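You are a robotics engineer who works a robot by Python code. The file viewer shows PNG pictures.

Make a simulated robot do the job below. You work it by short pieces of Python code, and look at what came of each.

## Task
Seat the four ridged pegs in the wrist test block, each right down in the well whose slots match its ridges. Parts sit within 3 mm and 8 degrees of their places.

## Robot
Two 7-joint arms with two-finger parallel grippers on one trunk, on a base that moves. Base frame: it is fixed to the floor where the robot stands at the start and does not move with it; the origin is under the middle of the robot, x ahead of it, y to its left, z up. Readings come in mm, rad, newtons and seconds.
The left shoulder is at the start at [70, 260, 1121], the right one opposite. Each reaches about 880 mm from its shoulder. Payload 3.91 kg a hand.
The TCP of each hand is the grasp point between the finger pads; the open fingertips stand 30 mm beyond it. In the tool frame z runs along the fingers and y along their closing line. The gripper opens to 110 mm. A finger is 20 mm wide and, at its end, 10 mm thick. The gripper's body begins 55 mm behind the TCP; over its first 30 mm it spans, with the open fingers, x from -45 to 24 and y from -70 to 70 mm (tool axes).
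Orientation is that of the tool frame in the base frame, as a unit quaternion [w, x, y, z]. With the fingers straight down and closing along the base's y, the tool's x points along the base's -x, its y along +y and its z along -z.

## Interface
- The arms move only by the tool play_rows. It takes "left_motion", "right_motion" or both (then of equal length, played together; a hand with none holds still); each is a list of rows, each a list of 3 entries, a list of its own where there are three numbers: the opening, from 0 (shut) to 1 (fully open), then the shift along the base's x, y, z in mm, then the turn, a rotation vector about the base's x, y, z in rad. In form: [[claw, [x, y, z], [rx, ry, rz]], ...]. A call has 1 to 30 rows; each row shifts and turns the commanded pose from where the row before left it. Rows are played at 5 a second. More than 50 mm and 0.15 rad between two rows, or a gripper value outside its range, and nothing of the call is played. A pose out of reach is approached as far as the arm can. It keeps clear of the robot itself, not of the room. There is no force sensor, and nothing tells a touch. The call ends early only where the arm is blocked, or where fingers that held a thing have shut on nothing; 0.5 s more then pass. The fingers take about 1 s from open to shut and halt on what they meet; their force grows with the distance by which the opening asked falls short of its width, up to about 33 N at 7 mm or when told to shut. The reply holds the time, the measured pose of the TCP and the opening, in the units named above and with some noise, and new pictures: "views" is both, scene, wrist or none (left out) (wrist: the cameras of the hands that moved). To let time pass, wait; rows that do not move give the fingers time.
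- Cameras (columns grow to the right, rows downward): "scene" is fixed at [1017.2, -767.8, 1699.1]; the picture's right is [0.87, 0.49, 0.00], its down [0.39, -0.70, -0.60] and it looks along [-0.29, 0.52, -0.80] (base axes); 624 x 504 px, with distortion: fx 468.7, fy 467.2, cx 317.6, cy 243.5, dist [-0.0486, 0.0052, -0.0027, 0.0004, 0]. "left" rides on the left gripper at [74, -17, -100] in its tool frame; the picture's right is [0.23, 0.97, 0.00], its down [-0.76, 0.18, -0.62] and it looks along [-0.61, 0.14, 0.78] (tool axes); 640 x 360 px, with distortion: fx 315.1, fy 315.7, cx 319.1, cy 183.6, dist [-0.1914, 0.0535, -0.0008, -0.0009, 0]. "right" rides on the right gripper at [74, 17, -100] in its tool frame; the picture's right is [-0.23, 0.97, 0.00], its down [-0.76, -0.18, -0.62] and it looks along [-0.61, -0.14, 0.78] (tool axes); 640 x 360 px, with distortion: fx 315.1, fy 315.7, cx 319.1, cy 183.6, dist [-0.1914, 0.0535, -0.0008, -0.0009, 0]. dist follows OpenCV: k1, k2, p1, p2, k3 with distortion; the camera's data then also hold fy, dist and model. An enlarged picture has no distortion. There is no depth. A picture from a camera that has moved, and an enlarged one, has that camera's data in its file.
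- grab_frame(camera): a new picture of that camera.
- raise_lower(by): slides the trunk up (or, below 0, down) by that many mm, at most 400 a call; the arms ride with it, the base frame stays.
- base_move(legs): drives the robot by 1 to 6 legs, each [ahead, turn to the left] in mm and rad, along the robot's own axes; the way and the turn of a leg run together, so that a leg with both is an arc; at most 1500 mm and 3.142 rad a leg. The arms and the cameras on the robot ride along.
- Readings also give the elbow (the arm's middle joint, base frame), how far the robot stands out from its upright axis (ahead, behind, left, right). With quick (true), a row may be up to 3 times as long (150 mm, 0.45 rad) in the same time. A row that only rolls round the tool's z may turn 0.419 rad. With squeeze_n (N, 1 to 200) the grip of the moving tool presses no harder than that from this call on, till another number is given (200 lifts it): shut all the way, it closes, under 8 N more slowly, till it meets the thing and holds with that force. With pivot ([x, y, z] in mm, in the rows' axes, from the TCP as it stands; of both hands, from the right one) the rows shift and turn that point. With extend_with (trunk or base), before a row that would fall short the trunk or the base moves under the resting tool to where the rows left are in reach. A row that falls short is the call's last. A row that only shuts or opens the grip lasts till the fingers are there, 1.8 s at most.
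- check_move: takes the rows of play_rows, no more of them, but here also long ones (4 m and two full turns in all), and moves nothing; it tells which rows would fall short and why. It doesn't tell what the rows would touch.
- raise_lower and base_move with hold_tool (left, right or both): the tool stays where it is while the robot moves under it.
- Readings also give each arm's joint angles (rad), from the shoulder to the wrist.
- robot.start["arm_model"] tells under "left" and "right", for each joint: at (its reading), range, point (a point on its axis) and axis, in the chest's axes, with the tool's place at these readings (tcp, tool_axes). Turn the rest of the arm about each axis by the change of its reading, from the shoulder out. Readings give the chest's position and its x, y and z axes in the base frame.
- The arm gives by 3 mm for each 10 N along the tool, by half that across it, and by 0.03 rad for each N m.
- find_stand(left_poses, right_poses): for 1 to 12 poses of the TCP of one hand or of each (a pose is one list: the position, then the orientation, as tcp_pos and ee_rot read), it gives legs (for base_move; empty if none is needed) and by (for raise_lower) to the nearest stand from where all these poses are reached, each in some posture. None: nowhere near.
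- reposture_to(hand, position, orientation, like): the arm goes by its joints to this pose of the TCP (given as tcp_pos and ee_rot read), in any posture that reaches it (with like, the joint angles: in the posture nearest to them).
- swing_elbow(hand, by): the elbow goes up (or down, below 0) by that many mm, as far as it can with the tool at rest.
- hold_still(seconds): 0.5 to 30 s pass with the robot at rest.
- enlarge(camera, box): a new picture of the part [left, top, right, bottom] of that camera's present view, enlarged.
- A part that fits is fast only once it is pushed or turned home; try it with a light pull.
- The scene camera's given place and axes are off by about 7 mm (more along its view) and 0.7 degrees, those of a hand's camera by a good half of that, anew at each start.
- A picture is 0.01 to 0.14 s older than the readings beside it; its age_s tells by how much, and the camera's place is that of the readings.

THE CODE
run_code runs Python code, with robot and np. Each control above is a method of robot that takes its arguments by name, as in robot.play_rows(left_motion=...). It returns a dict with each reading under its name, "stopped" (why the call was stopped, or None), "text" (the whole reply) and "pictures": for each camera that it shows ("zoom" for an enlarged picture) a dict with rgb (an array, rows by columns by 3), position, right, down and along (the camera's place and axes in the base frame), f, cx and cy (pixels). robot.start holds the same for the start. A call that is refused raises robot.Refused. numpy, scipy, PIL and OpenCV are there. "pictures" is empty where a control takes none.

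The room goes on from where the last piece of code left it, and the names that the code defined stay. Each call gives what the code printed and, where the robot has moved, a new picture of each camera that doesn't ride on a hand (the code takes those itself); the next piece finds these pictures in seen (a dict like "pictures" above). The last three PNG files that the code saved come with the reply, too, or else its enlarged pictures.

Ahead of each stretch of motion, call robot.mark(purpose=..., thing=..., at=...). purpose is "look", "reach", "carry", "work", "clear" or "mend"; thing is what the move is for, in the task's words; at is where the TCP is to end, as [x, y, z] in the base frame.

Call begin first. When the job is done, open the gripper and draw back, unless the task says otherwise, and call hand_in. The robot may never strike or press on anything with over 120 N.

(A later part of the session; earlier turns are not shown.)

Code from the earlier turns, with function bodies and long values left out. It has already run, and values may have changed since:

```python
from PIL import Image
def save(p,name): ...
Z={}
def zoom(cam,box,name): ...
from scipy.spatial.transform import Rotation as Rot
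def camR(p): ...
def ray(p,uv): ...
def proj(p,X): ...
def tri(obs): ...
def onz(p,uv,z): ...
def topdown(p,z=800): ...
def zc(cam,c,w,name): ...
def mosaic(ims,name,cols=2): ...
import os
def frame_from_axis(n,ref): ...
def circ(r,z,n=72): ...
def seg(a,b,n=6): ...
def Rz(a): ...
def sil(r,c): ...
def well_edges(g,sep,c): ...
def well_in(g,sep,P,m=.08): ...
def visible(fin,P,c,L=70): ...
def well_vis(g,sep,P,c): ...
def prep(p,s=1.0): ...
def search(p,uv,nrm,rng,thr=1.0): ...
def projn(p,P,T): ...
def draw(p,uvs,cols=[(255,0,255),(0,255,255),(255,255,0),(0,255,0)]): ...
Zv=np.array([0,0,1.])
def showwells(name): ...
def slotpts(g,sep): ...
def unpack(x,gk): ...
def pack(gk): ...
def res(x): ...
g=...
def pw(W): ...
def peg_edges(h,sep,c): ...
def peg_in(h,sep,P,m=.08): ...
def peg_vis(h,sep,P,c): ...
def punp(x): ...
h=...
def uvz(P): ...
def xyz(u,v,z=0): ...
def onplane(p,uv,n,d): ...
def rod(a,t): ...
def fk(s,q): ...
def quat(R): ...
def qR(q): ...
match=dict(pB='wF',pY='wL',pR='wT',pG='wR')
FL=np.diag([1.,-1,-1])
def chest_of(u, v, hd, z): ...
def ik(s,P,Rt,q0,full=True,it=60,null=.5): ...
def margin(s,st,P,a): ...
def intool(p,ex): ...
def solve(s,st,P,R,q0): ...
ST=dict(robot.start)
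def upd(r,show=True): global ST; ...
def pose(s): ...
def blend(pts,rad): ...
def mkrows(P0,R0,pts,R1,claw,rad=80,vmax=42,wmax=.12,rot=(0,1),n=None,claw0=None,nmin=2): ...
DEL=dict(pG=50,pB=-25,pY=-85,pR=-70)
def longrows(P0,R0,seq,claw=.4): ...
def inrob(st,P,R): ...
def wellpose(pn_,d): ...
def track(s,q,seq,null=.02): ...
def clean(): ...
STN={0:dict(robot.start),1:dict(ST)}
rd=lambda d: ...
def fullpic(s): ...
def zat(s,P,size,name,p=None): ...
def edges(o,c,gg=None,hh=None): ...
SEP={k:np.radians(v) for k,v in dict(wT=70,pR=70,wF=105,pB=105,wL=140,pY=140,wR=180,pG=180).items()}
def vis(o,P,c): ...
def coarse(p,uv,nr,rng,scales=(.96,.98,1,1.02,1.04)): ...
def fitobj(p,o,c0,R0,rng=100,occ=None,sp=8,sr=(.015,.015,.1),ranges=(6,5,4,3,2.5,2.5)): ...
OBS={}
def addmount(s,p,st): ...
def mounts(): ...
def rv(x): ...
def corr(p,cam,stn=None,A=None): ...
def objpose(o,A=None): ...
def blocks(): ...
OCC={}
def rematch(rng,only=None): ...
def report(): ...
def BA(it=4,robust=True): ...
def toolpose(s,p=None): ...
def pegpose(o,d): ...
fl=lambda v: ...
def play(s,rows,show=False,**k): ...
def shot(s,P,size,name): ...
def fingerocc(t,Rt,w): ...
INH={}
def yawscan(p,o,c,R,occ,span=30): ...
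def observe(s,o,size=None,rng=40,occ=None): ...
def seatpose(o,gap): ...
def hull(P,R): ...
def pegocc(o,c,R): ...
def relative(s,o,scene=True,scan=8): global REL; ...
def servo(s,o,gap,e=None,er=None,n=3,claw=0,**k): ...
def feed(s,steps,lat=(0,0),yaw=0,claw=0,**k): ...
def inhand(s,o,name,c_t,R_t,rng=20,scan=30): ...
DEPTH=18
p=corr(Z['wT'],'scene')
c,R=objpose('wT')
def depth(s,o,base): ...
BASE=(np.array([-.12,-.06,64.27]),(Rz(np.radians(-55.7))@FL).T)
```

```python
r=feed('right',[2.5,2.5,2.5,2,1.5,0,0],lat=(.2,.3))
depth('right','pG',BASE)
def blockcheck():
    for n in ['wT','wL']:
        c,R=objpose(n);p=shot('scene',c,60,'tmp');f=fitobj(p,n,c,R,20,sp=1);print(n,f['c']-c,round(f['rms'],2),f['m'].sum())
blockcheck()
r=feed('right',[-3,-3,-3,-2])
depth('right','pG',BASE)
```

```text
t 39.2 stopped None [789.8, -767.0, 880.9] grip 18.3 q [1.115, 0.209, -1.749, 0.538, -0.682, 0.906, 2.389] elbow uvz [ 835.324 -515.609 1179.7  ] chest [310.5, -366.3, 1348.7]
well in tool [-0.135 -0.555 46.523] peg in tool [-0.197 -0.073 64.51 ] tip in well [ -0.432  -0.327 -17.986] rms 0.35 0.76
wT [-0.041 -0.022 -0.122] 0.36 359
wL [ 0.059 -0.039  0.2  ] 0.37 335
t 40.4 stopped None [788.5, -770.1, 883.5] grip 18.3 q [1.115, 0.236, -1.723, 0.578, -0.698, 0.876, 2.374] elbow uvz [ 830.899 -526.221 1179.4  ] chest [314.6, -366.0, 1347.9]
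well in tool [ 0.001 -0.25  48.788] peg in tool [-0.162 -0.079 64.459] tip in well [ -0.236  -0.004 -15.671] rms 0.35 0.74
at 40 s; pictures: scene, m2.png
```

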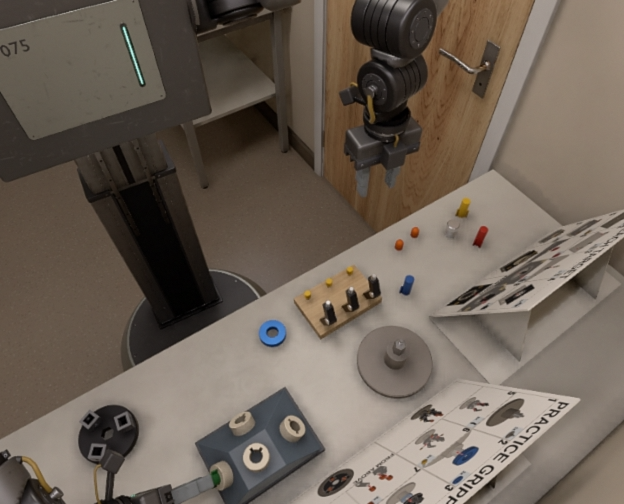

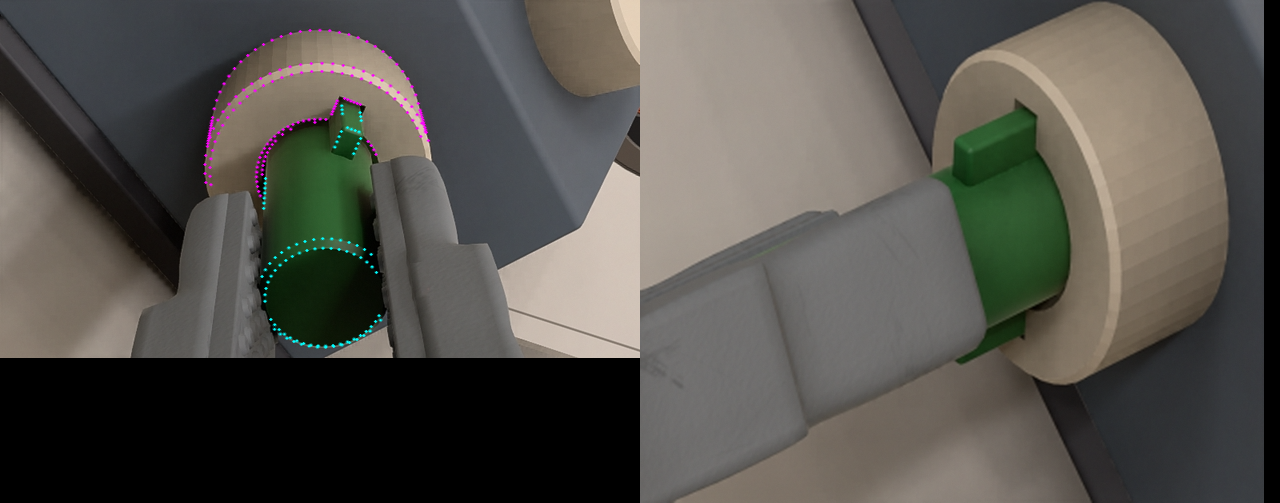

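```python
r=feed('right',[2,1.6])
e=depth('right','pG',BASE)
def seated(o,cams=('scene',),tag=''):
    wn=match[o];ims=[]
    for s in cams:
        cw,Rw=objpose(wn);c=cw-Rw[:,2]*18;p=shot(s,cw+Rw[:,2]*10,78,'tmp')
        fo=(lambda P,cam:np.zeros(len(P),bool)) if s=='scene' else fingerocc(*toolpose(s),ST[s+'_grip_width']);po=pegocc(o,c,Rw)
        f=fitobj(p,wn,cw,Rw,20,lambda P,cam:fo(P,cam)|po(P,cam),sp=1.5,sr=(.005,.005,.02))
        fp=fitobj(p,o,f['c']-Rw[:,2]*18,Rw,16,lambda P,cam:fo(P,cam)|((P-f['c'])@Rw[:,2]<1),sp=1,sr=(.03,.03,.05))
        print(o,s,'tip in well',(fp['c']-f['c'])@f['R'],'top',(fp['c']+fp['R'][:,2]*h['L']-f['c'])@f['R'],'rot',fp['dr'],'rms',round(f['rms'],2),round(fp['rms'],2),fp['m'].sum(),'well moved',f['c']-cw);ims.append(draw(p,[f['uv'],fp['uv']]))
    return ims
if e[2]<-17.5:
    t,Rt=toolpose('right');a=REL['R'][:,2];park=xyz(985,-465,1000)
    robot.mark(purpose='clear',thing='green ridged peg',at=fl(park))
    r=play('right',[[.4,[0,0,0],[0,0,0]]]+mkrows(t,Rt,[t+a*75,park],Rt,.4,rad=40,vmax=32))
    ims=seated('pG');clean();mosaic(ims+[fullpic('right')['rgb']],'m2')
```

```text
t 41.1 stopped None [790.6, -768.2, 882.0] grip 18.3 q [1.112, 0.229, -1.721, 0.571, -0.695, 0.873, 2.375] elbow uvz [ 830.993 -523.133 1176.1  ] chest [313.9, -366.2, 1348.1]
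well in tool [-0.004  0.267 46.663] peg in tool [-0.192 -0.086 64.523] tip in well [  0.131   0.357 -17.86 ] rms 0.32 0.77
t 43.9 stopped None [661.8, -862.2, 997.6] grip 44.4 q [1.194, 0.806, -1.511, 1.297, -0.888, 0.698, 2.412] elbow uvz [ 751.194 -710.616 1246.2  ] chest [314.5, -365.5, 1349.3]
pG scene tip in well [  0.239  -0.463 -17.471] top [-0.576 -0.963 37.2  ] rot [ 0.516 -0.81  -1.245] rms 0.38 0.69 135 well moved [0.059 0.    0.178]
at 44 s; pictures: scene, m2.png
```

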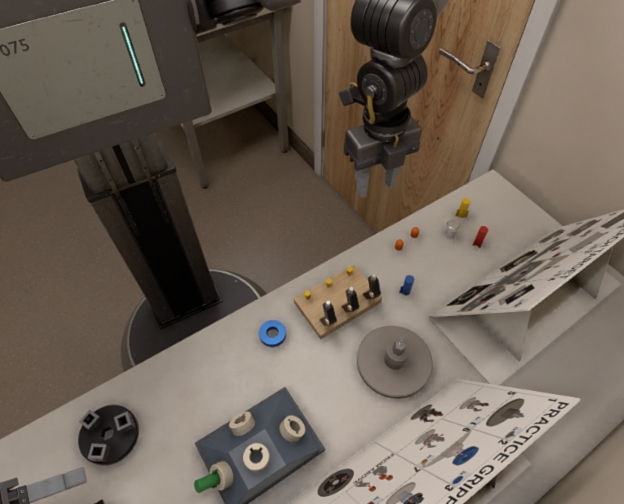

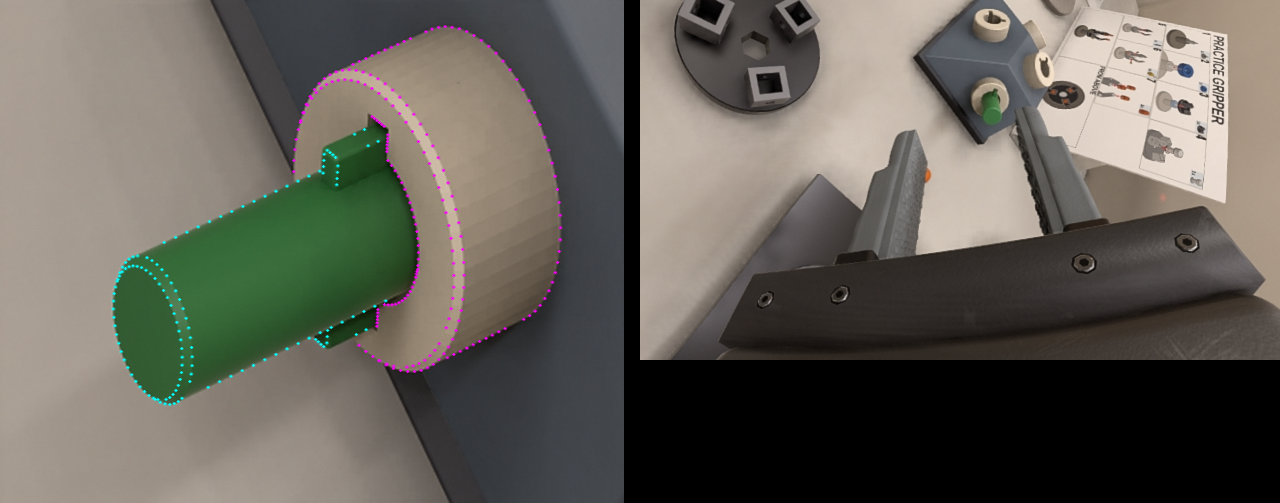

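```python
DEL.update(pY=-101,pR=-68,pB=-20)
for o in ['pY','pR','pB']: INH[o]=(np.array([0,0,63.]),(Rz(np.radians(DEL[o]))@FL).T)
seq=[pegpose('pY',d) for d in (90,0,170)]+[seatpose('pY',d) for d in (90,-18)]
print(robot.check_move(left_motion=longrows(*toolpose('left'),seq))['text'])
def pregrasp(s,o):
    t,Rt=toolpose(s);c,Rp=objpose(o);name=f'g{len(STN)-1}';p=shot(s,c+Zv*30,66,name);OCC[name]=fingerocc(t,Rt,ST[s+'_grip_width'])
    f=OBS[name]=fitobj(p,o,c,Rp,30,OCC[name],sp=3,sr=(.003,.003,.05));print('peg in tool',(f['c']-t)@Rt,f['c']-c,f['dr'],f['rms'],'tool z',Rt[:,2])
    clean();mosaic([fullpic(s)['rgb'],draw(p,[f['uv']])],'m2');return f
P,R=pegpose('pY',0)
robot.mark(purpose='reach',thing='yellow ridged peg',at=fl(P))
r=play('left',mkrows(*toolpose('left'),[P+Zv*130,P+Zv*28],R,.4,rad=90,vmax=42,rot=(0,.85)))
if r: f=pregrasp('left','pY')
```

```text
every row is in reach
t 47.2 stopped None [950.4, 61.0, 891.3] grip 43.4 q [1.403, 1.388, -2.19, 1.323, -0.796, 0.14, 2.258] elbow uvz [ 643.98  437.04 1315.5 ] chest [314.5, -366.5, 1347.7]
peg in tool [ 1.337 -2.87  91.672] [-0.638 -0.453 -1.093] [-0.035  0.003 -0.466] 0.639755750092303 tool z [ 0.002  0.001 -1.   ]
at 47 s; pictures: scene, m2.png
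```

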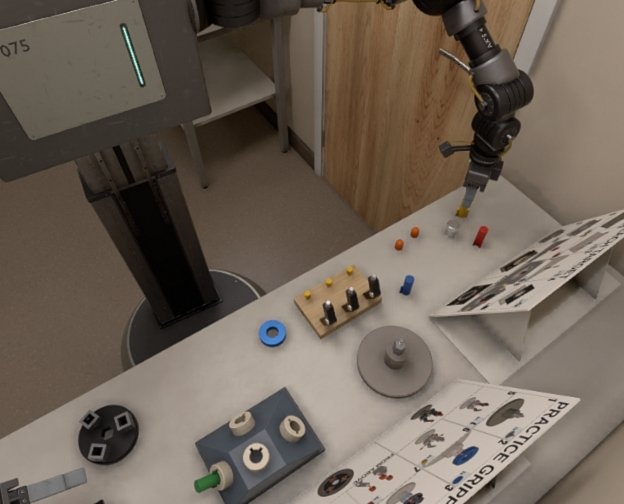

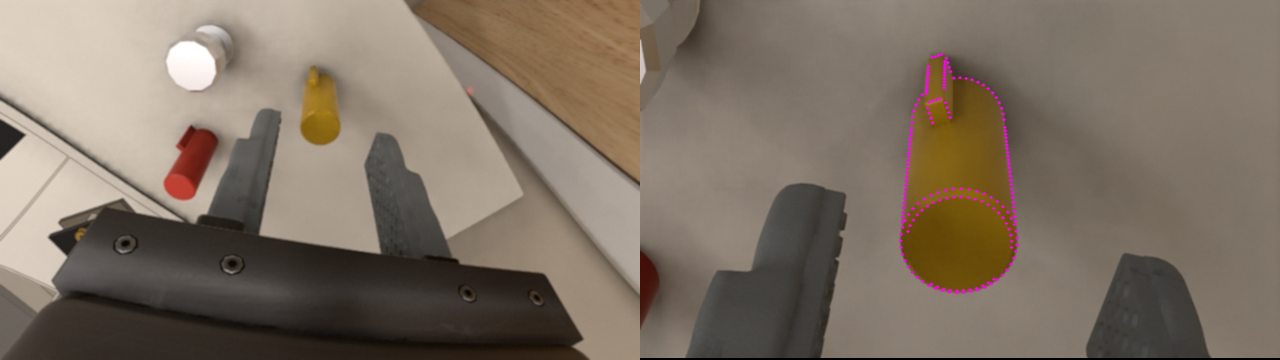

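```python
im=observe('left','pR')
t,Rt=toolpose('left')
r=play('left',mkrows(t,Rt,[f['c']+Zv*63.5],Rt,.32,n=4))
f=pregrasp('left','pY')
```

```text
left_pR_19 [-0.239 -0.499 -1.031] [ 0.013 -0.178  0.469] 0.49 175
t 48.4 stopped None [947.0, 56.5, 863.7] grip 35.6 q [1.306, 1.335, -2.194, 1.283, -0.696, 0.157, 2.297] elbow uvz [ 659.97  428.3  1300.5 ] chest [314.1, -366.4, 1347.7]
peg in tool [-2.095  1.126 63.962] [-0.524 -1.519 -0.758] [ 0.012  0.047 -0.567] 0.6729871081237041 tool z [ 0.003  0.002 -1.   ]
at 48 s; pictures: scene, m2.png
```

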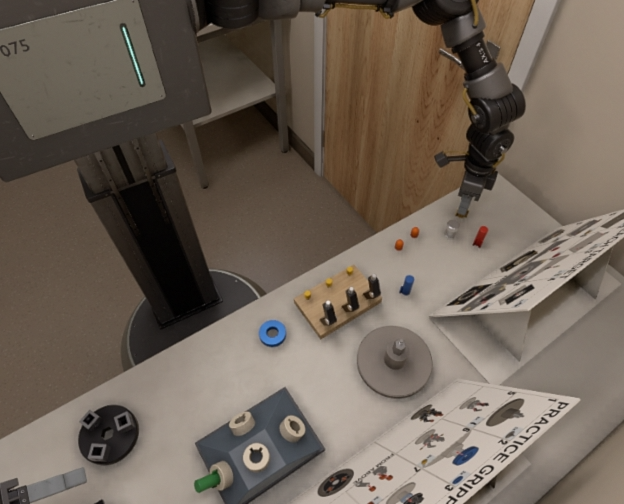

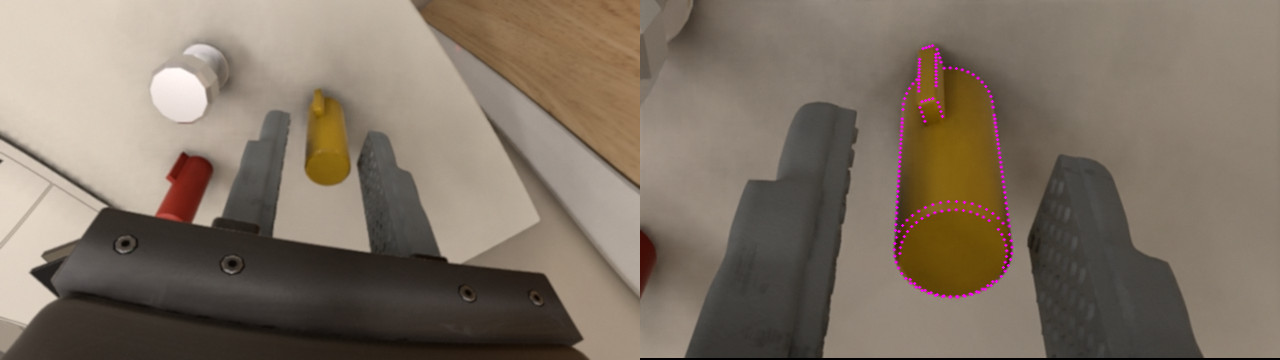

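```python
t,Rt=toolpose('left');DEPTH=0
r=play('left',[[.26,fl(Rt@[-1.2,.8,0]),[0,0,0]],[0,[0,0,0],[0,0,0]]])
im=inhand('left','pY','hY',np.array([-1,0,64.]),INH['pY'][1]);clean();mosaic([fullpic('left')['rgb'],im],'m2')
```

```text
t 49.5 stopped None [949.0, 56.9, 862.4] grip 18.5 q [1.3, 1.333, -2.194, 1.274, -0.695, 0.162, 2.295] elbow uvz [ 660.546  428.71  1300.1  ] chest [314.2, -366.6, 1347.7]
in hand [-0.968  0.005 62.987] axis [-0.001 -0.003 -1.   ] delta -100.12 rms 0.71 135
at 50 s; pictures: scene, m2.png
```

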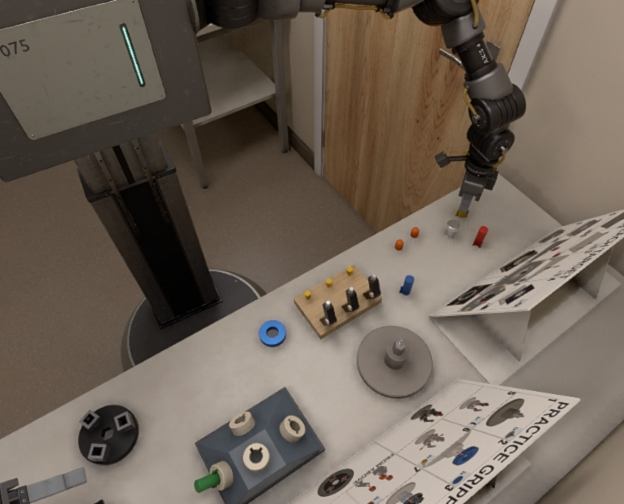

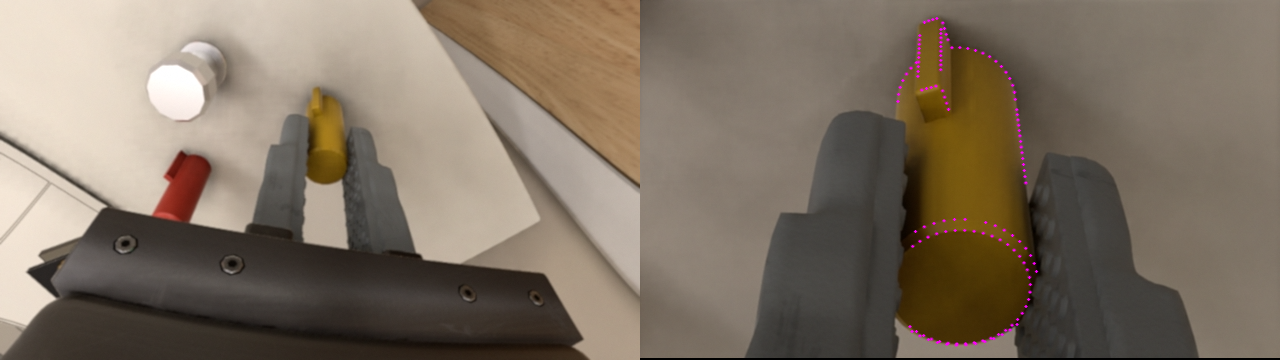

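```python
t,Rt=toolpose('left');P1,R1=seatpose('pY',135);P2,_=seatpose('pY',14);print(uvz(P1),uvz(P2))
robot.mark(purpose='carry',thing='yellow ridged peg',at=fl(seatpose('pY',-18)[0]))
rows=mkrows(t,Rt,[t+Zv*160,P1,P2],R1,0,rad=[100,80],vmax=42,rot=(.12,.88));print(len(rows))
r=play('left',rows)
if r: relative('left','pY')
```

```text
[1046.212    0.104 1010.824] [1047.983  -77.678  918.153]
21
t 54.2 stopped None [897.2, -549.6, 916.2] grip 18.5 q [1.241, 0.52, -1.787, 1.239, -0.604, 0.337, 2.244] elbow uvz [ 864.838  213.43  1235.7  ] chest [315.5, -365.5, 1350.5]
in hand [-0.718 -0.253 62.668] axis [-0.003  0.001 -1.   ] delta -101.6 rms 0.7 135
hand: well moved [-1.003 -1.174 -0.997] [-0.023 -0.06   0.195] 0.39 239 | tip in well [-3.022  0.5   15.152] rot deg [-0.137 -0.296  1.129]
scene: well moved [ 0.049 -0.009  0.252] tip in well [-3.011  0.576 15.114] view [0.702 0.233 0.672] rot deg [-0.373 -0.4    1.802] 0.64 98
at 54 s; pictures: scene, m2.png
```

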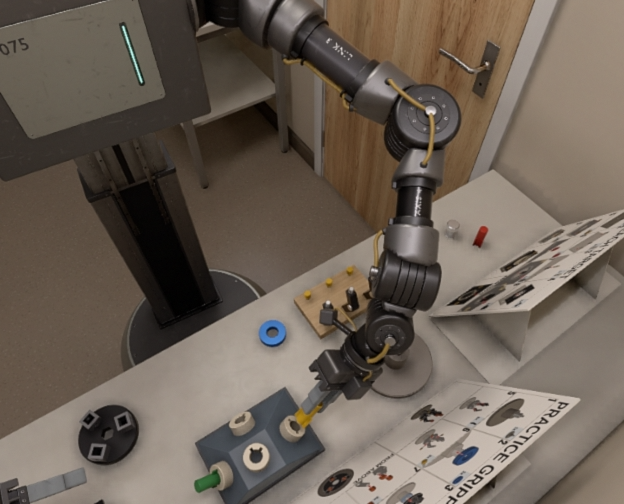

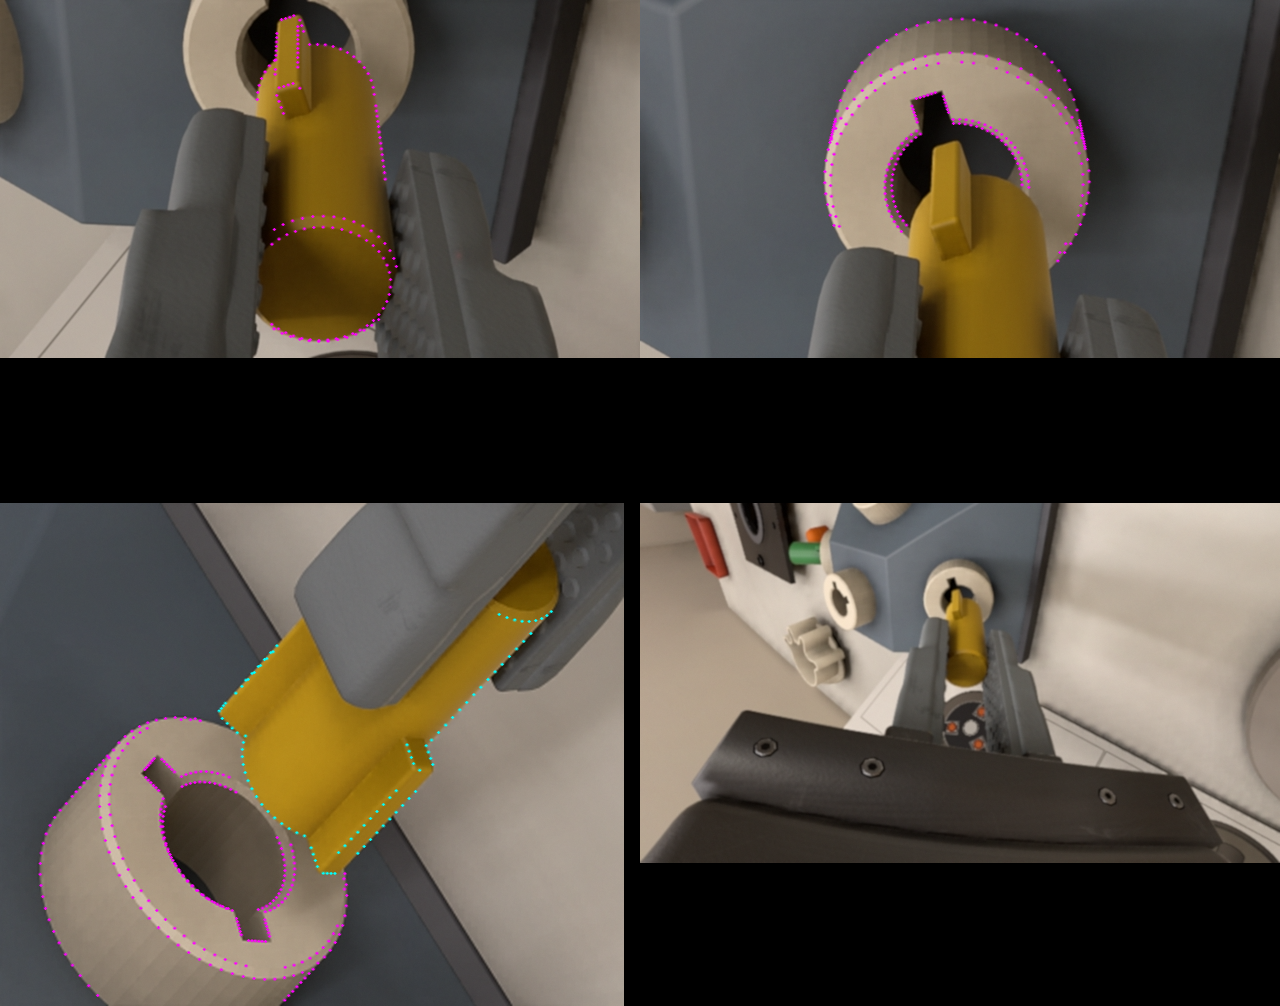

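```python
r=servo('left','pY',2.5,e=[-3.0,.54,15.1],er=np.radians([-.15,-.25,1.5]))
relative('left','pY')
```

```text
t 55.1 stopped None [893.2, -558.1, 909.0] grip 18.5 q [1.253, 0.494, -1.834, 1.23, -0.559, 0.335, 2.257] elbow uvz [ 869.955  208.531 1232.8  ] chest [314.0, -366.5, 1348.4]
in hand [-0.633 -0.227 62.68 ] axis [-0.005  0.    -1.   ] delta -101.77 rms 0.7 133
hand: well moved [-1.289 -0.947 -0.1  ] [ 0.014 -0.04   0.259] 0.41 214 | tip in well [0.095 0.745 3.202] rot deg [-0.011  0.001 -0.007]
scene: well moved [0.037 0.01  0.196] tip in well [0.158 0.949 3.065] view [0.702 0.233 0.672] rot deg [-0.06  -0.176  0.248] 0.78 108
at 55 s; pictures: scene, m2.png
```

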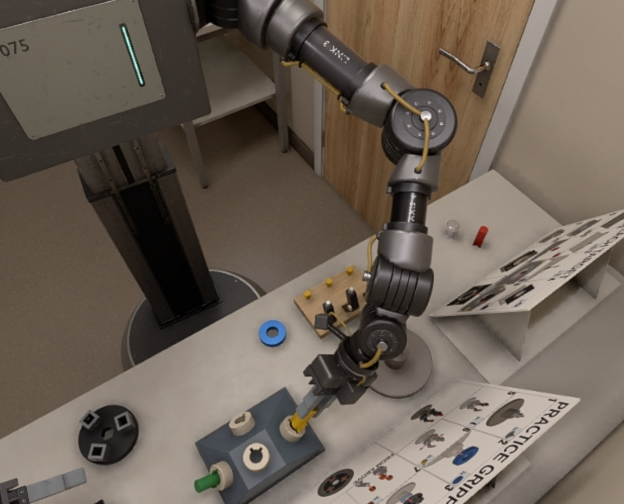

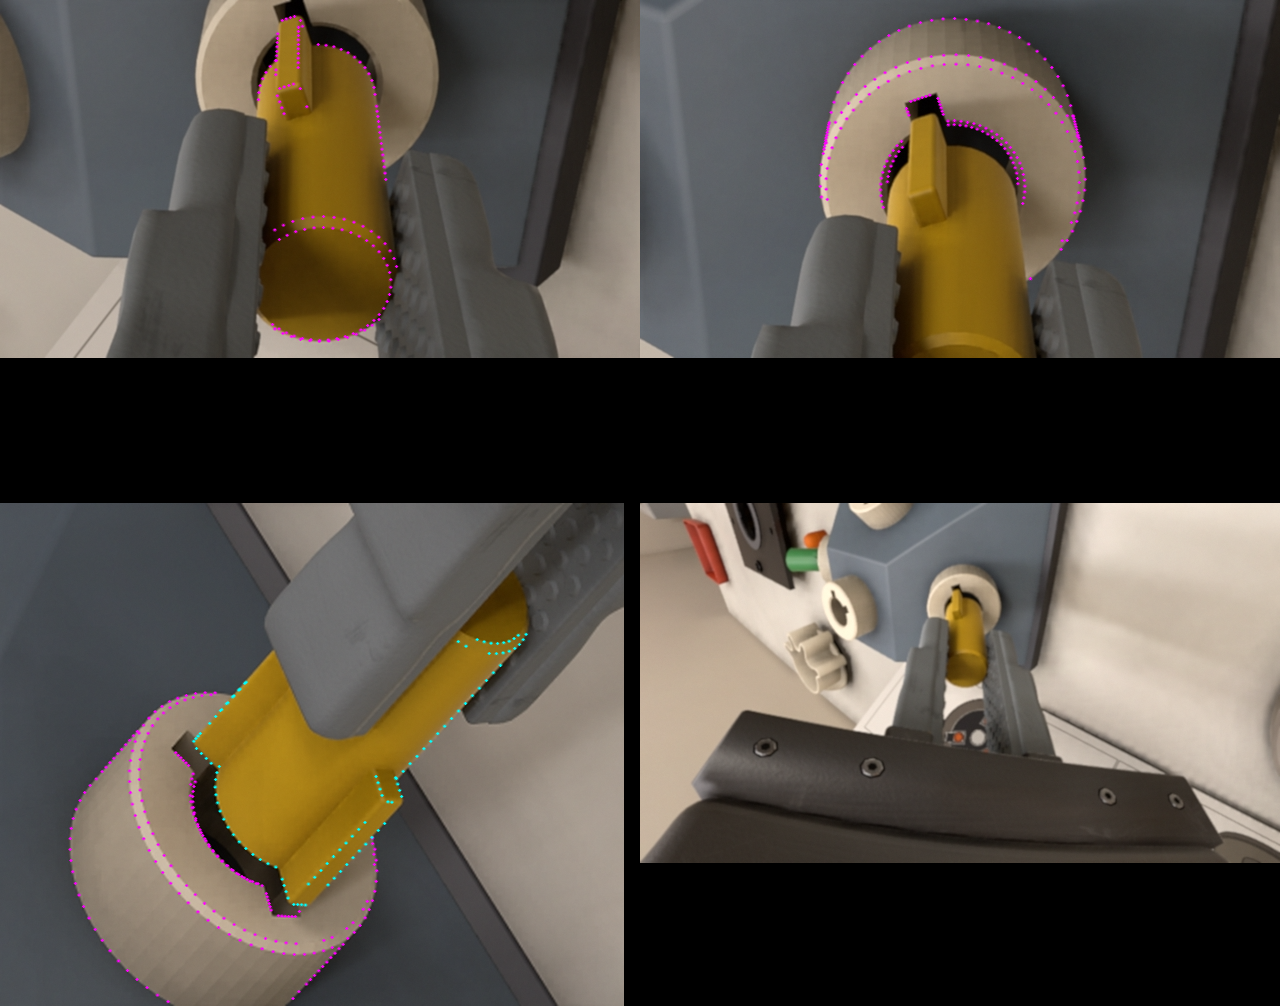

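```python
r=feed('left',[1,1.5,2,2.2],lat=(-.12,-.85));DEPTH=3
relative('left','pY')
```

```text
t 56.2 stopped None [888.8, -561.5, 903.8] grip 18.5 q [1.243, 0.482, -1.833, 1.218, -0.555, 0.33, 2.255] elbow uvz [ 868.336  198.805 1225.9  ] chest [314.0, -366.3, 1348.4]
in hand [-2.217  0.557 63.896] axis [ 0.01  -0.008 -1.   ] delta -102.63 rms 0.83 104
hand: well moved [-0.849 -2.078 -0.94 ] [ 0.021 -0.036  0.147] 0.36 195 | tip in well [ 0.087  1.758 -4.486] rot deg [0.942 0.266 0.886]
scene: well moved [-0.061  0.081 -0.142] tip in well [-0.013  0.039 -3.786] view [0.702 0.233 0.672] rot deg [ 0.014 -0.183 -0.016] 0.91 62
at 56 s; pictures: scene, m2.png
```

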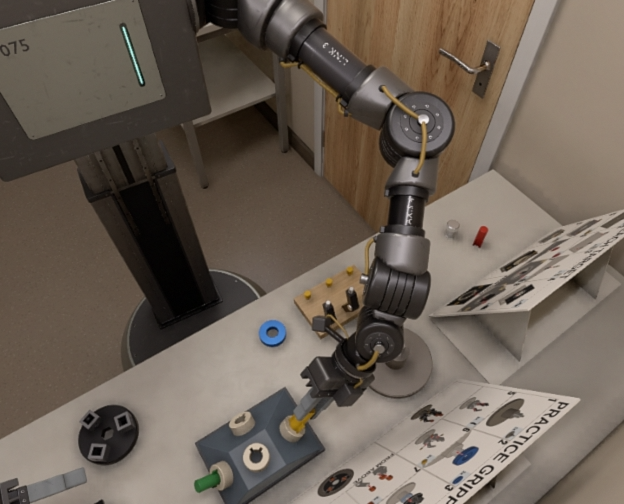

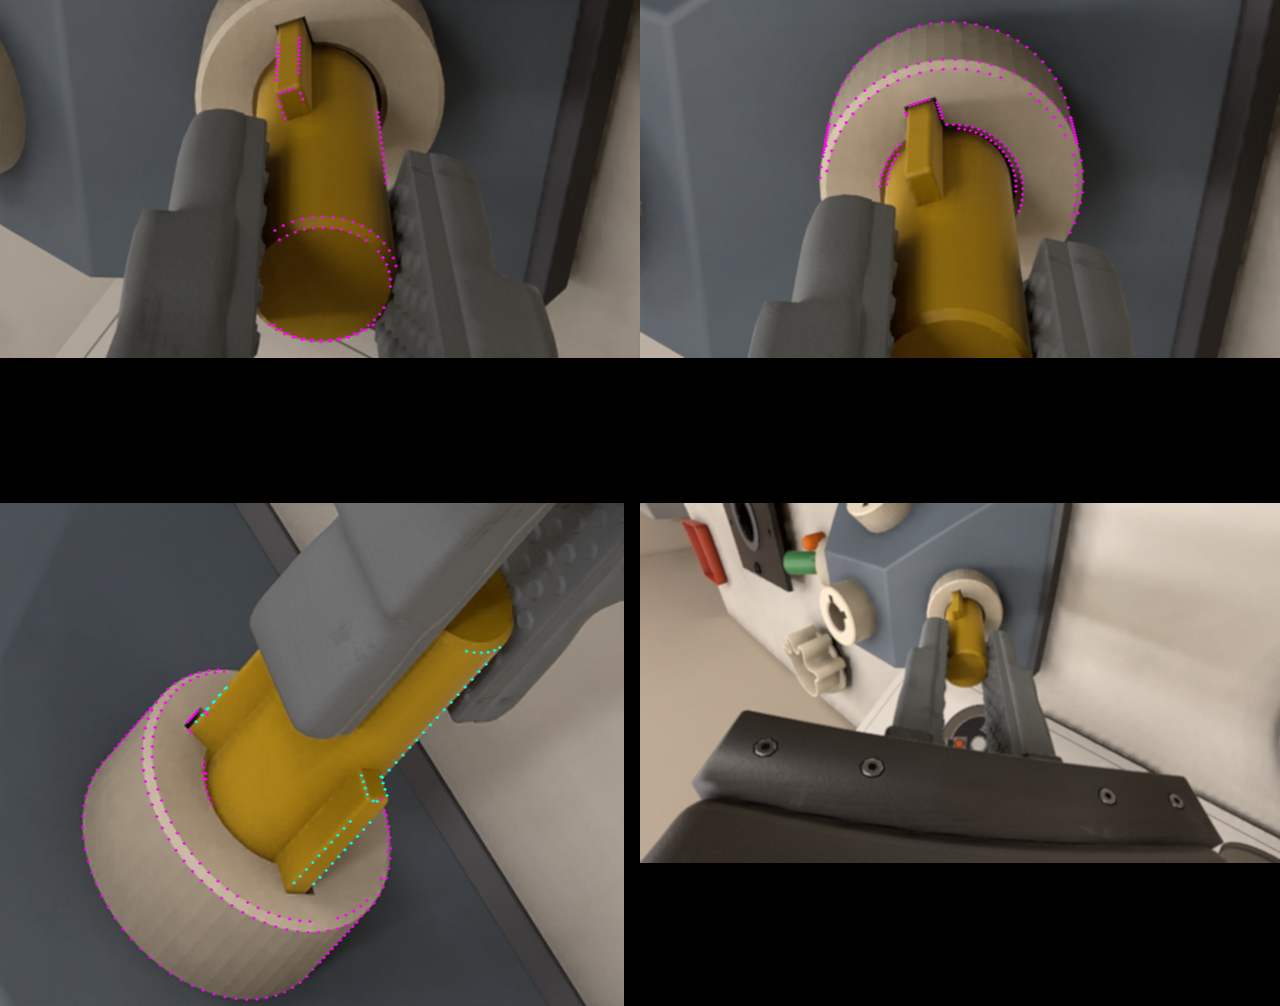

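```python
BASE=INH['pY']=(np.array([-.68,-.23,62.7]),(Rz(np.radians(-101.7))@FL).T)
robot.mark(purpose='work',thing='yellow ridged peg',at=fl(seatpose('pY',-18)[0]))
r=feed('left',[3,4,4,3,2,1.5])
e=depth('left','pY',BASE)
```

```text
t 57.6 stopped None [886.9, -570.2, 893.5] grip 18.5 q [1.22, 0.45, -1.829, 1.176, -0.545, 0.332, 2.244] elbow uvz [ 871.412  192.628 1217.9  ] chest [314.7, -366.7, 1348.3]
well in tool [-0.202  0.013 44.732] peg in tool [-0.85  -0.142 62.76 ] tip in well [  0.315   0.711 -18.023] rms 0.4 0.76
at 58 s; pictures: scene, m2.png
```

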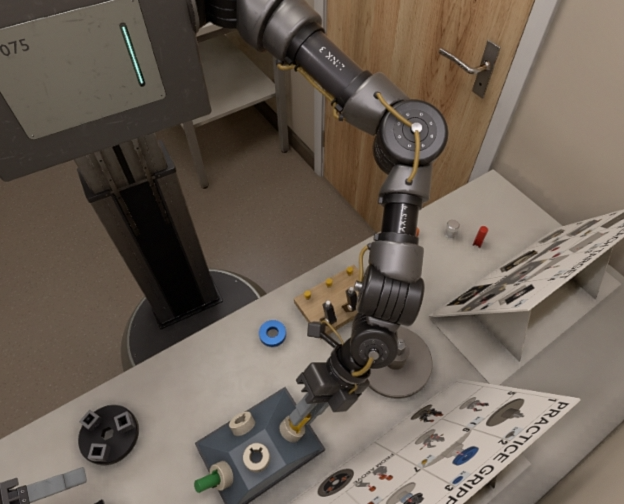

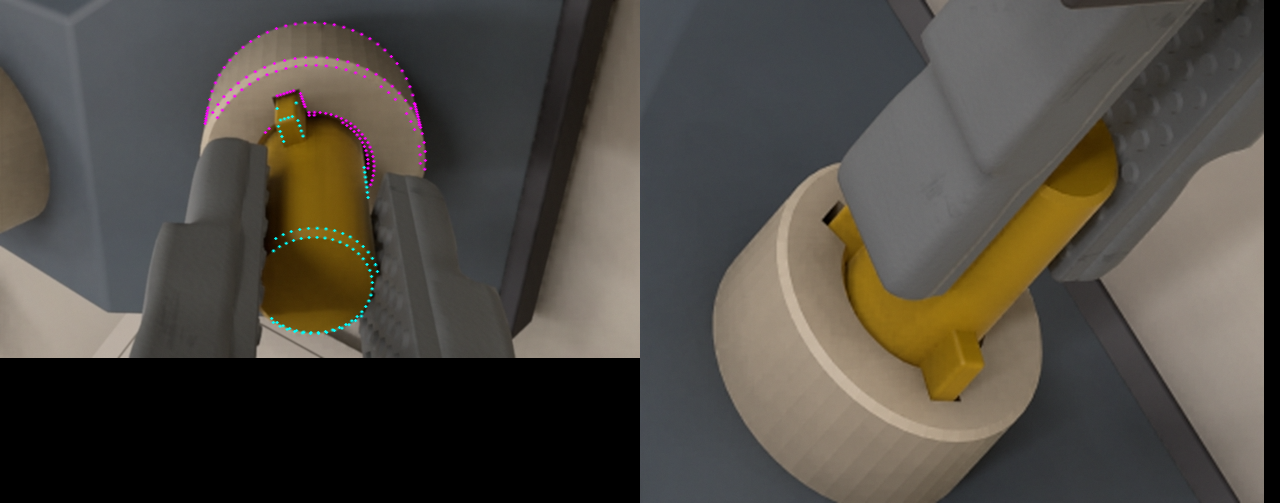

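```python
t,Rt=toolpose('left');a=REL['R'][:,2]
seq=[(t+a*150,Rt)]+[pegpose('pR',d) for d in (140,0,170)]+[seatpose('pR',d) for d in (80,-18)]
print(robot.check_move(left_motion=longrows(t,Rt,seq))['text'])
robot.mark(purpose='clear',thing='yellow ridged peg',at=fl(t+a*70))
r=play('left',[[.4,[0,0,0],[0,0,0]]]+mkrows(t,Rt,[t+a*70],Rt,.4,vmax=28))
ims=seated('pY',('scene','left'))
P,R=pegpose('pR',0);t,Rt=toolpose('left')
robot.mark(purpose='reach',thing='red ridged peg',at=fl(P))
r=play('left',mkrows(t,Rt,[t+a*80,P+Zv*130,P+Zv*28],R,.4,rad=[60,80],vmax=42,rot=(0.03,.85)))
if r: f=pregrasp('left','pR')
mosaic(ims,'m3')
```

```text
every row is in reach
t 59.5 stopped None [906.6, -530.7, 945.6] grip 44.7 q [1.306, 0.588, -1.799, 1.326, -0.627, 0.339, 2.244] elbow uvz [ 862.324  238.578 1255.9  ] chest [315.1, -366.4, 1348.5]
pY scene tip in well [ -0.313   0.188 -17.696] top [-1.627 -0.236 36.966] rot [ 0.442 -1.379 -0.808] rms 0.44 0.8 143 well moved [ 0.037 -0.043  0.208]
pY left tip in well [ -0.135   0.186 -17.325] top [-1.5   -0.311 37.335] rot [ 0.491 -1.492  0.573] rms 0.47 0.69 132 well moved [-1.65  -0.845  1.013]
t 63.6 stopped None [1014.4, -3.9, 890.9] grip 44.7 q [1.29, 1.178, -1.974, 1.089, -0.927, 0.192, 2.538] elbow uvz [ 719.209  402.046 1290.5  ] chest [315.1, -365.9, 1348.1]
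peg in tool [ 0.047 -1.58  91.043] [ 0.751 -1.512 -1.967] [ 0.052 -0.073 -0.097] 0.7279213387409355 tool z [-0.004  0.    -1.   ]
at 64 s; pictures: scene, m2.png, m3.png
```

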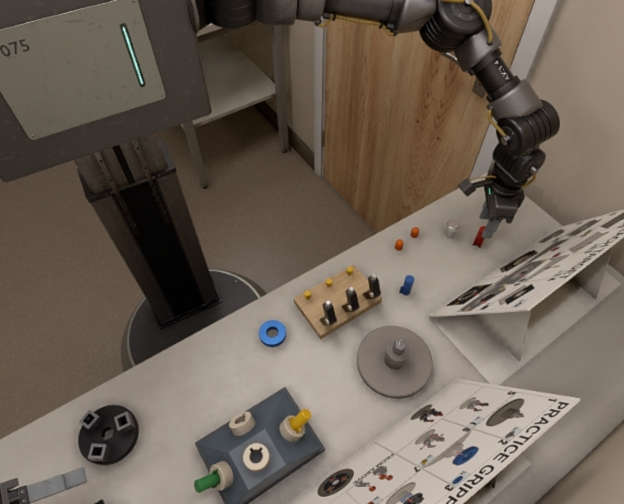

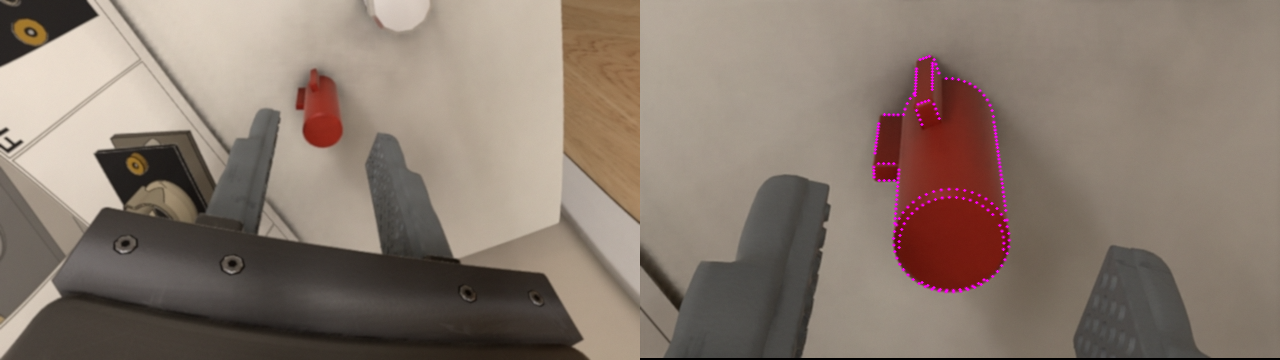

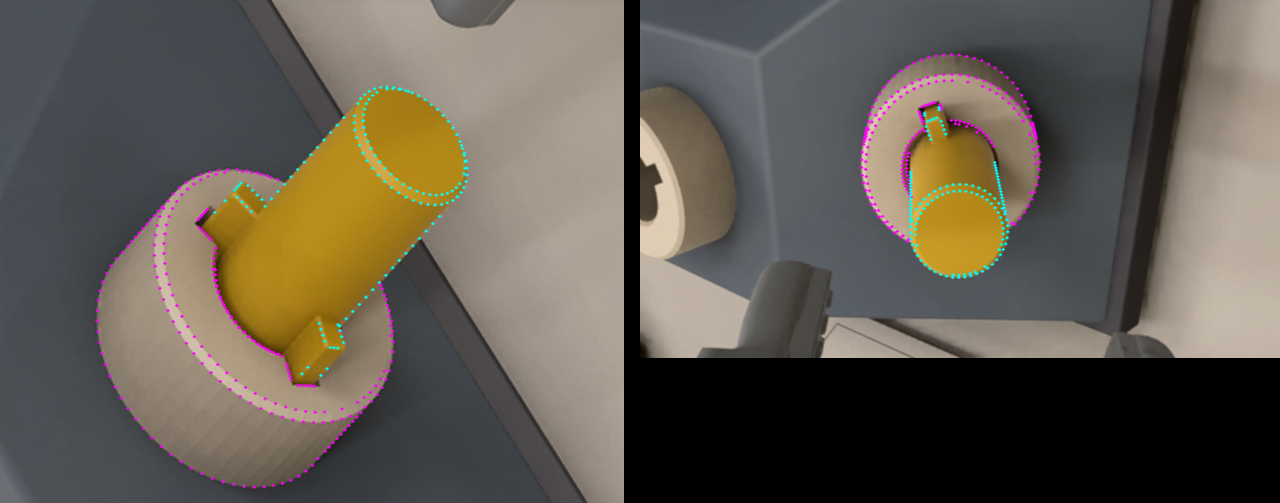

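```python
t,Rt=toolpose('left')
r=play('left',mkrows(t,Rt,[t+Rt@[0,-1.3,27.5]],Rt,.32,n=4))
f=pregrasp('left','pR');t,Rt=toolpose('left');e=(f['c']-t)@Rt;DEPTH=0
if abs(e[1])<2 and abs(e[0])<3 and 61<e[2]<66:
    r=play('left',[[.26,fl(Rt@[e[0]*.6,e[1]*.8,0]),[0,0,0]],[0,[0,0,0],[0,0,0]]])
    im=inhand('left','pR','hR',np.array([e[0]*.4,0,e[2]-.5]),INH['pR'][1]);mosaic([fullpic('left')['rgb'],im],'m3')
```

```text
t 64.9 stopped None [1014.7, -4.9, 865.1] grip 35.5 q [1.234, 1.127, -2.016, 1.025, -0.841, 0.232, 2.56] elbow uvz [ 726.872  390.471 1272.   ] chest [315.0, -366.0, 1348.7]
peg in tool [-0.139  0.086 64.866] [-1.05  -0.752 -1.717] [ 0.073 -0.054 -0.221] 0.731890236161626 tool z [-0.003  0.    -1.   ]
t 65.9 stopped None [1016.1, -4.0, 864.2] grip 18.5 q [1.232, 1.124, -2.016, 1.019, -0.841, 0.236, 2.559] elbow uvz [ 725.272  393.134 1269.5  ] chest [315.0, -366.0, 1348.7]
in hand [ 0.466 -0.389 63.992] axis [ 0.003  0.006 -1.   ] delta -67.93 rms 0.79 148
at 66 s; pictures: scene, m2.png, hR.png, m3.png
```

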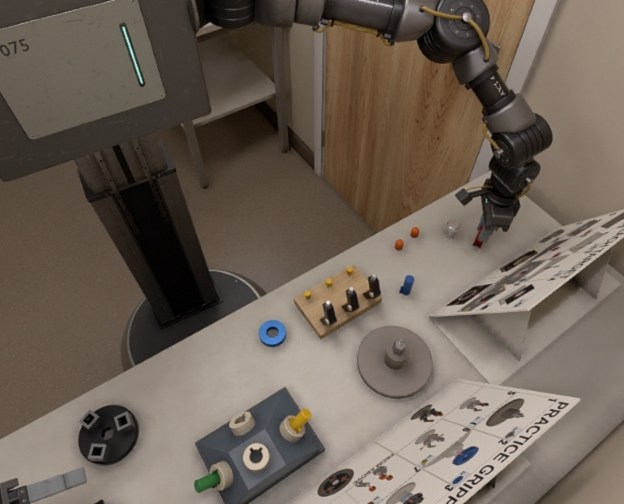

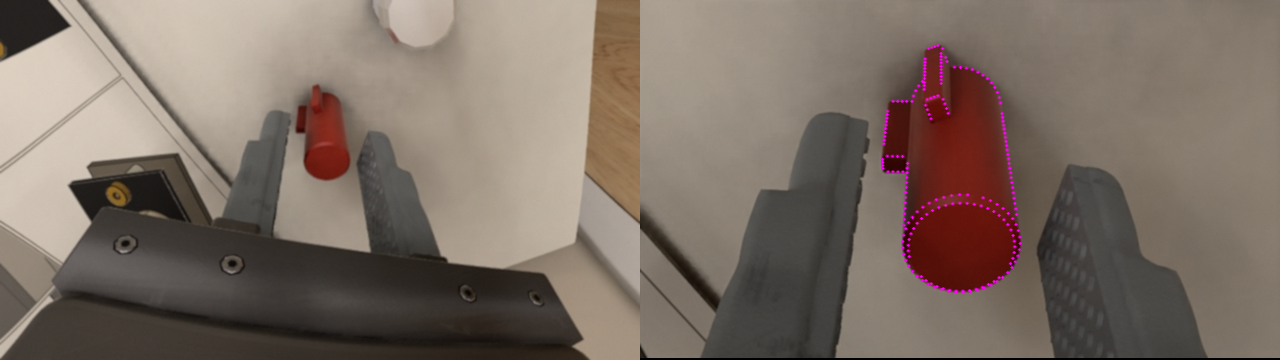

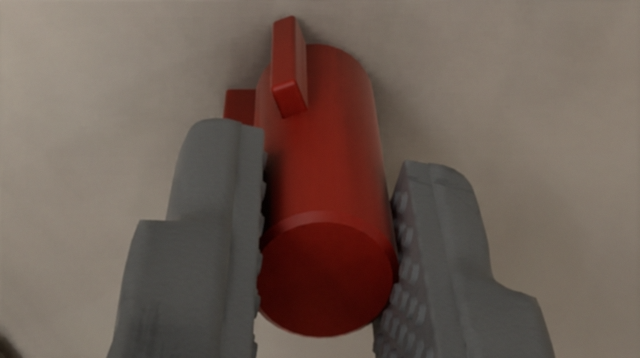

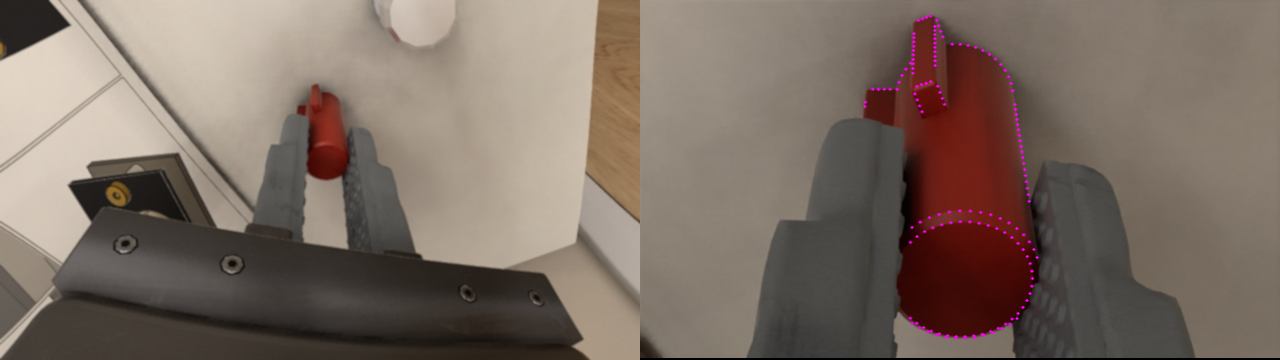

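```python
INH['pR']=(np.array([.5,-.25,64.]),(Rz(np.radians(-68.3))@FL).T)
t,Rt=toolpose('left');P1,R1=seatpose('pR',80);P2,_=seatpose('pR',14);print(uvz(P1),uvz(P2))
robot.mark(purpose='carry',thing='red ridged peg',at=fl(seatpose('pR',-18)[0]))
rows=mkrows(t,Rt,[t+Zv*165,P1,P2],R1,0,rad=[100,50],vmax=42,wmax=.14,rot=(.06,.96));print(len(rows))
r=play('left',rows)
if r: relative('left','pR')
```

```text
[1067.321 -209.923 1037.509] [1067.301 -209.915  971.509]
24
t 71.2 stopped None [849.8, -673.0, 972.2] grip 18.5 q [1.541, -0.232, -2.21, 0.756, -1.08, 0.428, 1.044] elbow uvz [ 885.958  -59.256 1318.1  ] chest [314.2, -367.3, 1348.0]
in hand [ 0.752 -0.388 63.411] axis [ 0.005  0.004 -1.   ] delta -67.6 rms 0.73 151
hand: well moved [-0.836 -2.427 -0.401] [0.053 0.039 0.235] 0.35 214 | tip in well [ 4.237 -0.938 15.251] rot deg [ 0.728 -0.124 -0.952]
scene: well moved [-0.105 -0.384 -0.117] tip in well [ 4.985 -0.536 15.45 ] view [-0.203 -0.104  0.974] rot deg [ 0.772 -0.102  0.717] 0.0 1
at 71 s; pictures: scene, m2.png
```

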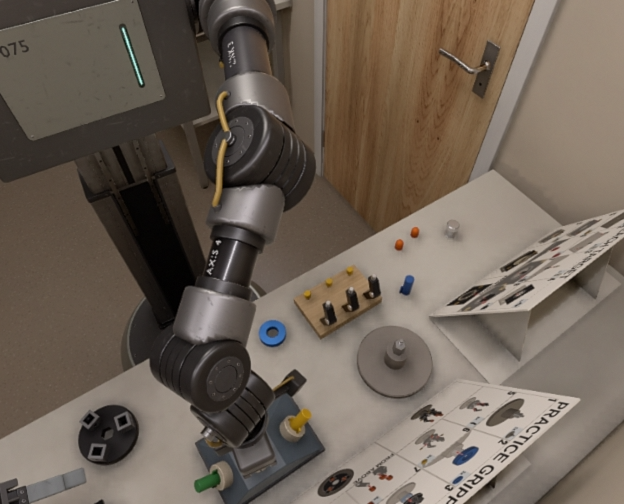

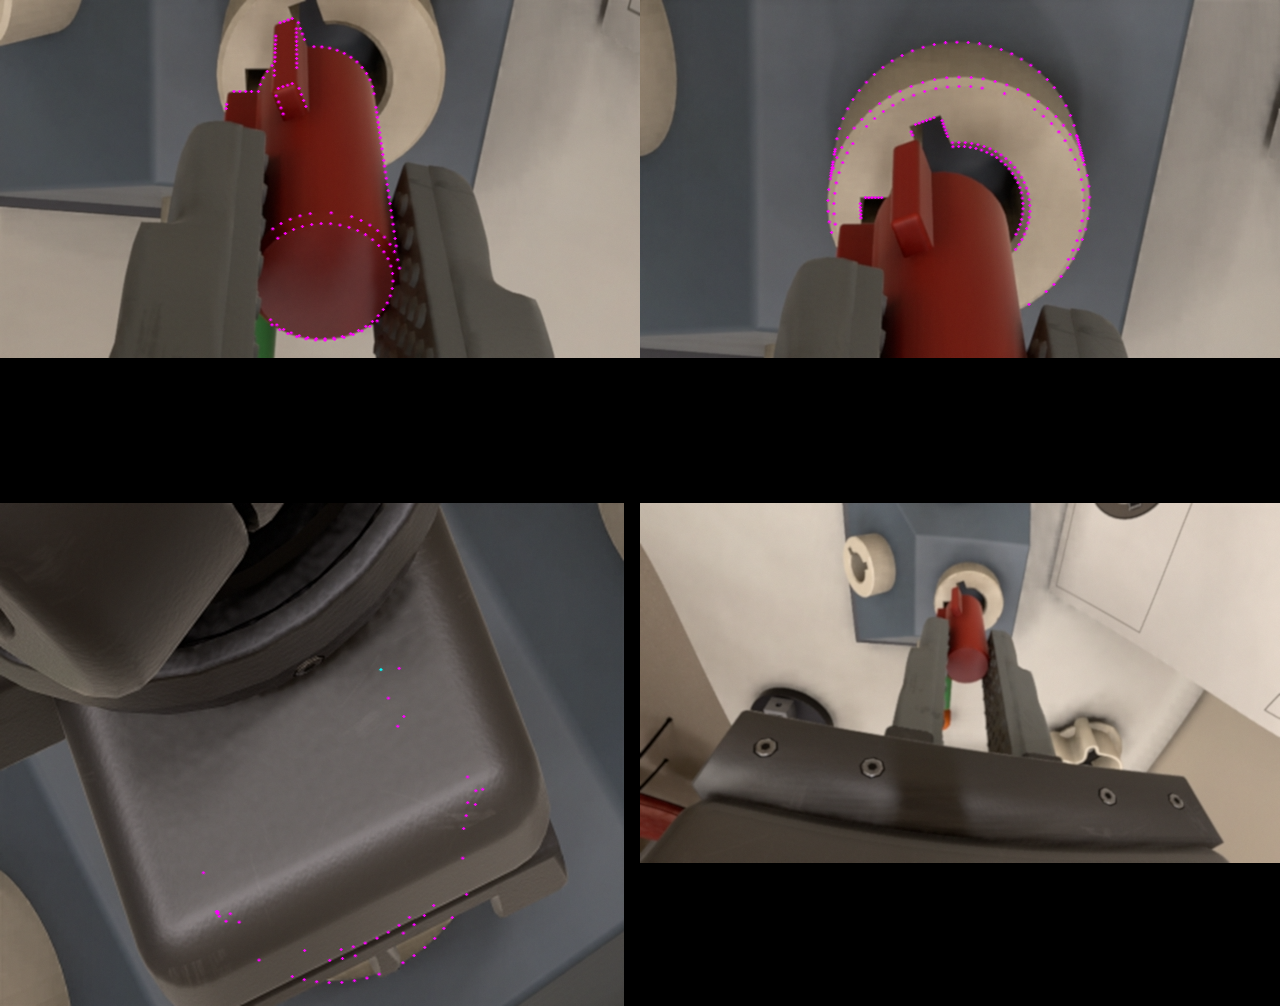

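```python
def second(s,o,cam):
    wn=match[o];t,Rt=toolpose(s);ct,Rr=INH[o];Rp=Rt@Rr;cw,Rw=objpose(wn);e=REL['e'];c=cw+Rw@e;t=c-Rt@ct
    p=shot(cam,(cw+c+Rp[:,2]*30)/2,85,'sec');f2=fingerocc(*toolpose(cam),ST[cam+'_grip_width']);f1=fingerocc(t,Rt,19.5);fo=lambda P,c_:f1(P,c_);po=pegocc(o,c,Rp)
    def own(P,c_):
        d=P-c_;return f2(c_+d/np.linalg.norm(d,axis=1)[:,None]*190,c_)
    fw=fitobj(p,wn,cw,Rw,24,lambda P,c_:fo(P,c_)|po(P,c_)|own(P,c_),sp=1.5,sr=(.005,.005,.01));sh=fw['c']-cw
    fp=fitobj(p,o,c+sh,Rp,16,lambda P,c_:fo(P-sh,c_)|own(P,c_)|~visible(lambda Q:well_in(g,SEP[o],Q,-.3),(P-fw['c'])@Rw,(c_-fw['c'])@Rw),sp=1,sr=(.005,.005,.05))
    v=(p['position']-cw)@Rw;v/=np.linalg.norm(v);e2=(fp['c']-fw['c'])@Rw;dd=e2-e;dd-=v*(dd@v)
    print(cam,': well moved',sh,'tip in well',e+dd,'raw',e2,'view',v,'rot deg',np.degrees(Rot.from_matrix(fw['R'].T@fp['R']).as_rotvec()),round(fp['rms'],2),fp['m'].sum())
    os.remove('sec.png');Image.fromarray(draw(p,[fw['uv'],fp['uv']])).save('m3.png')
relative('left','pR',scene=False);second('left','pR','right')
```

```text
in hand [ 0.746 -0.409 63.461] axis [ 0.005  0.004 -1.   ] delta -67.68 rms 0.66 153
hand: well moved [-0.836 -2.427 -0.409] [0.045 0.04  0.253] 0.36 213 | tip in well [ 4.254 -0.927 15.208] rot deg [ 0.715 -0.151 -0.887]
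right : well moved [-0.279 -1.244 -0.857] tip in well [ 4.145 -0.704 14.79 ] raw [ 4.126 -0.401 14.957] view [-0.054  0.874  0.482] rot deg [ 0.753 -0.262 -1.151] 0.66 125
at 71 s; pictures: m2.png, m3.png
```

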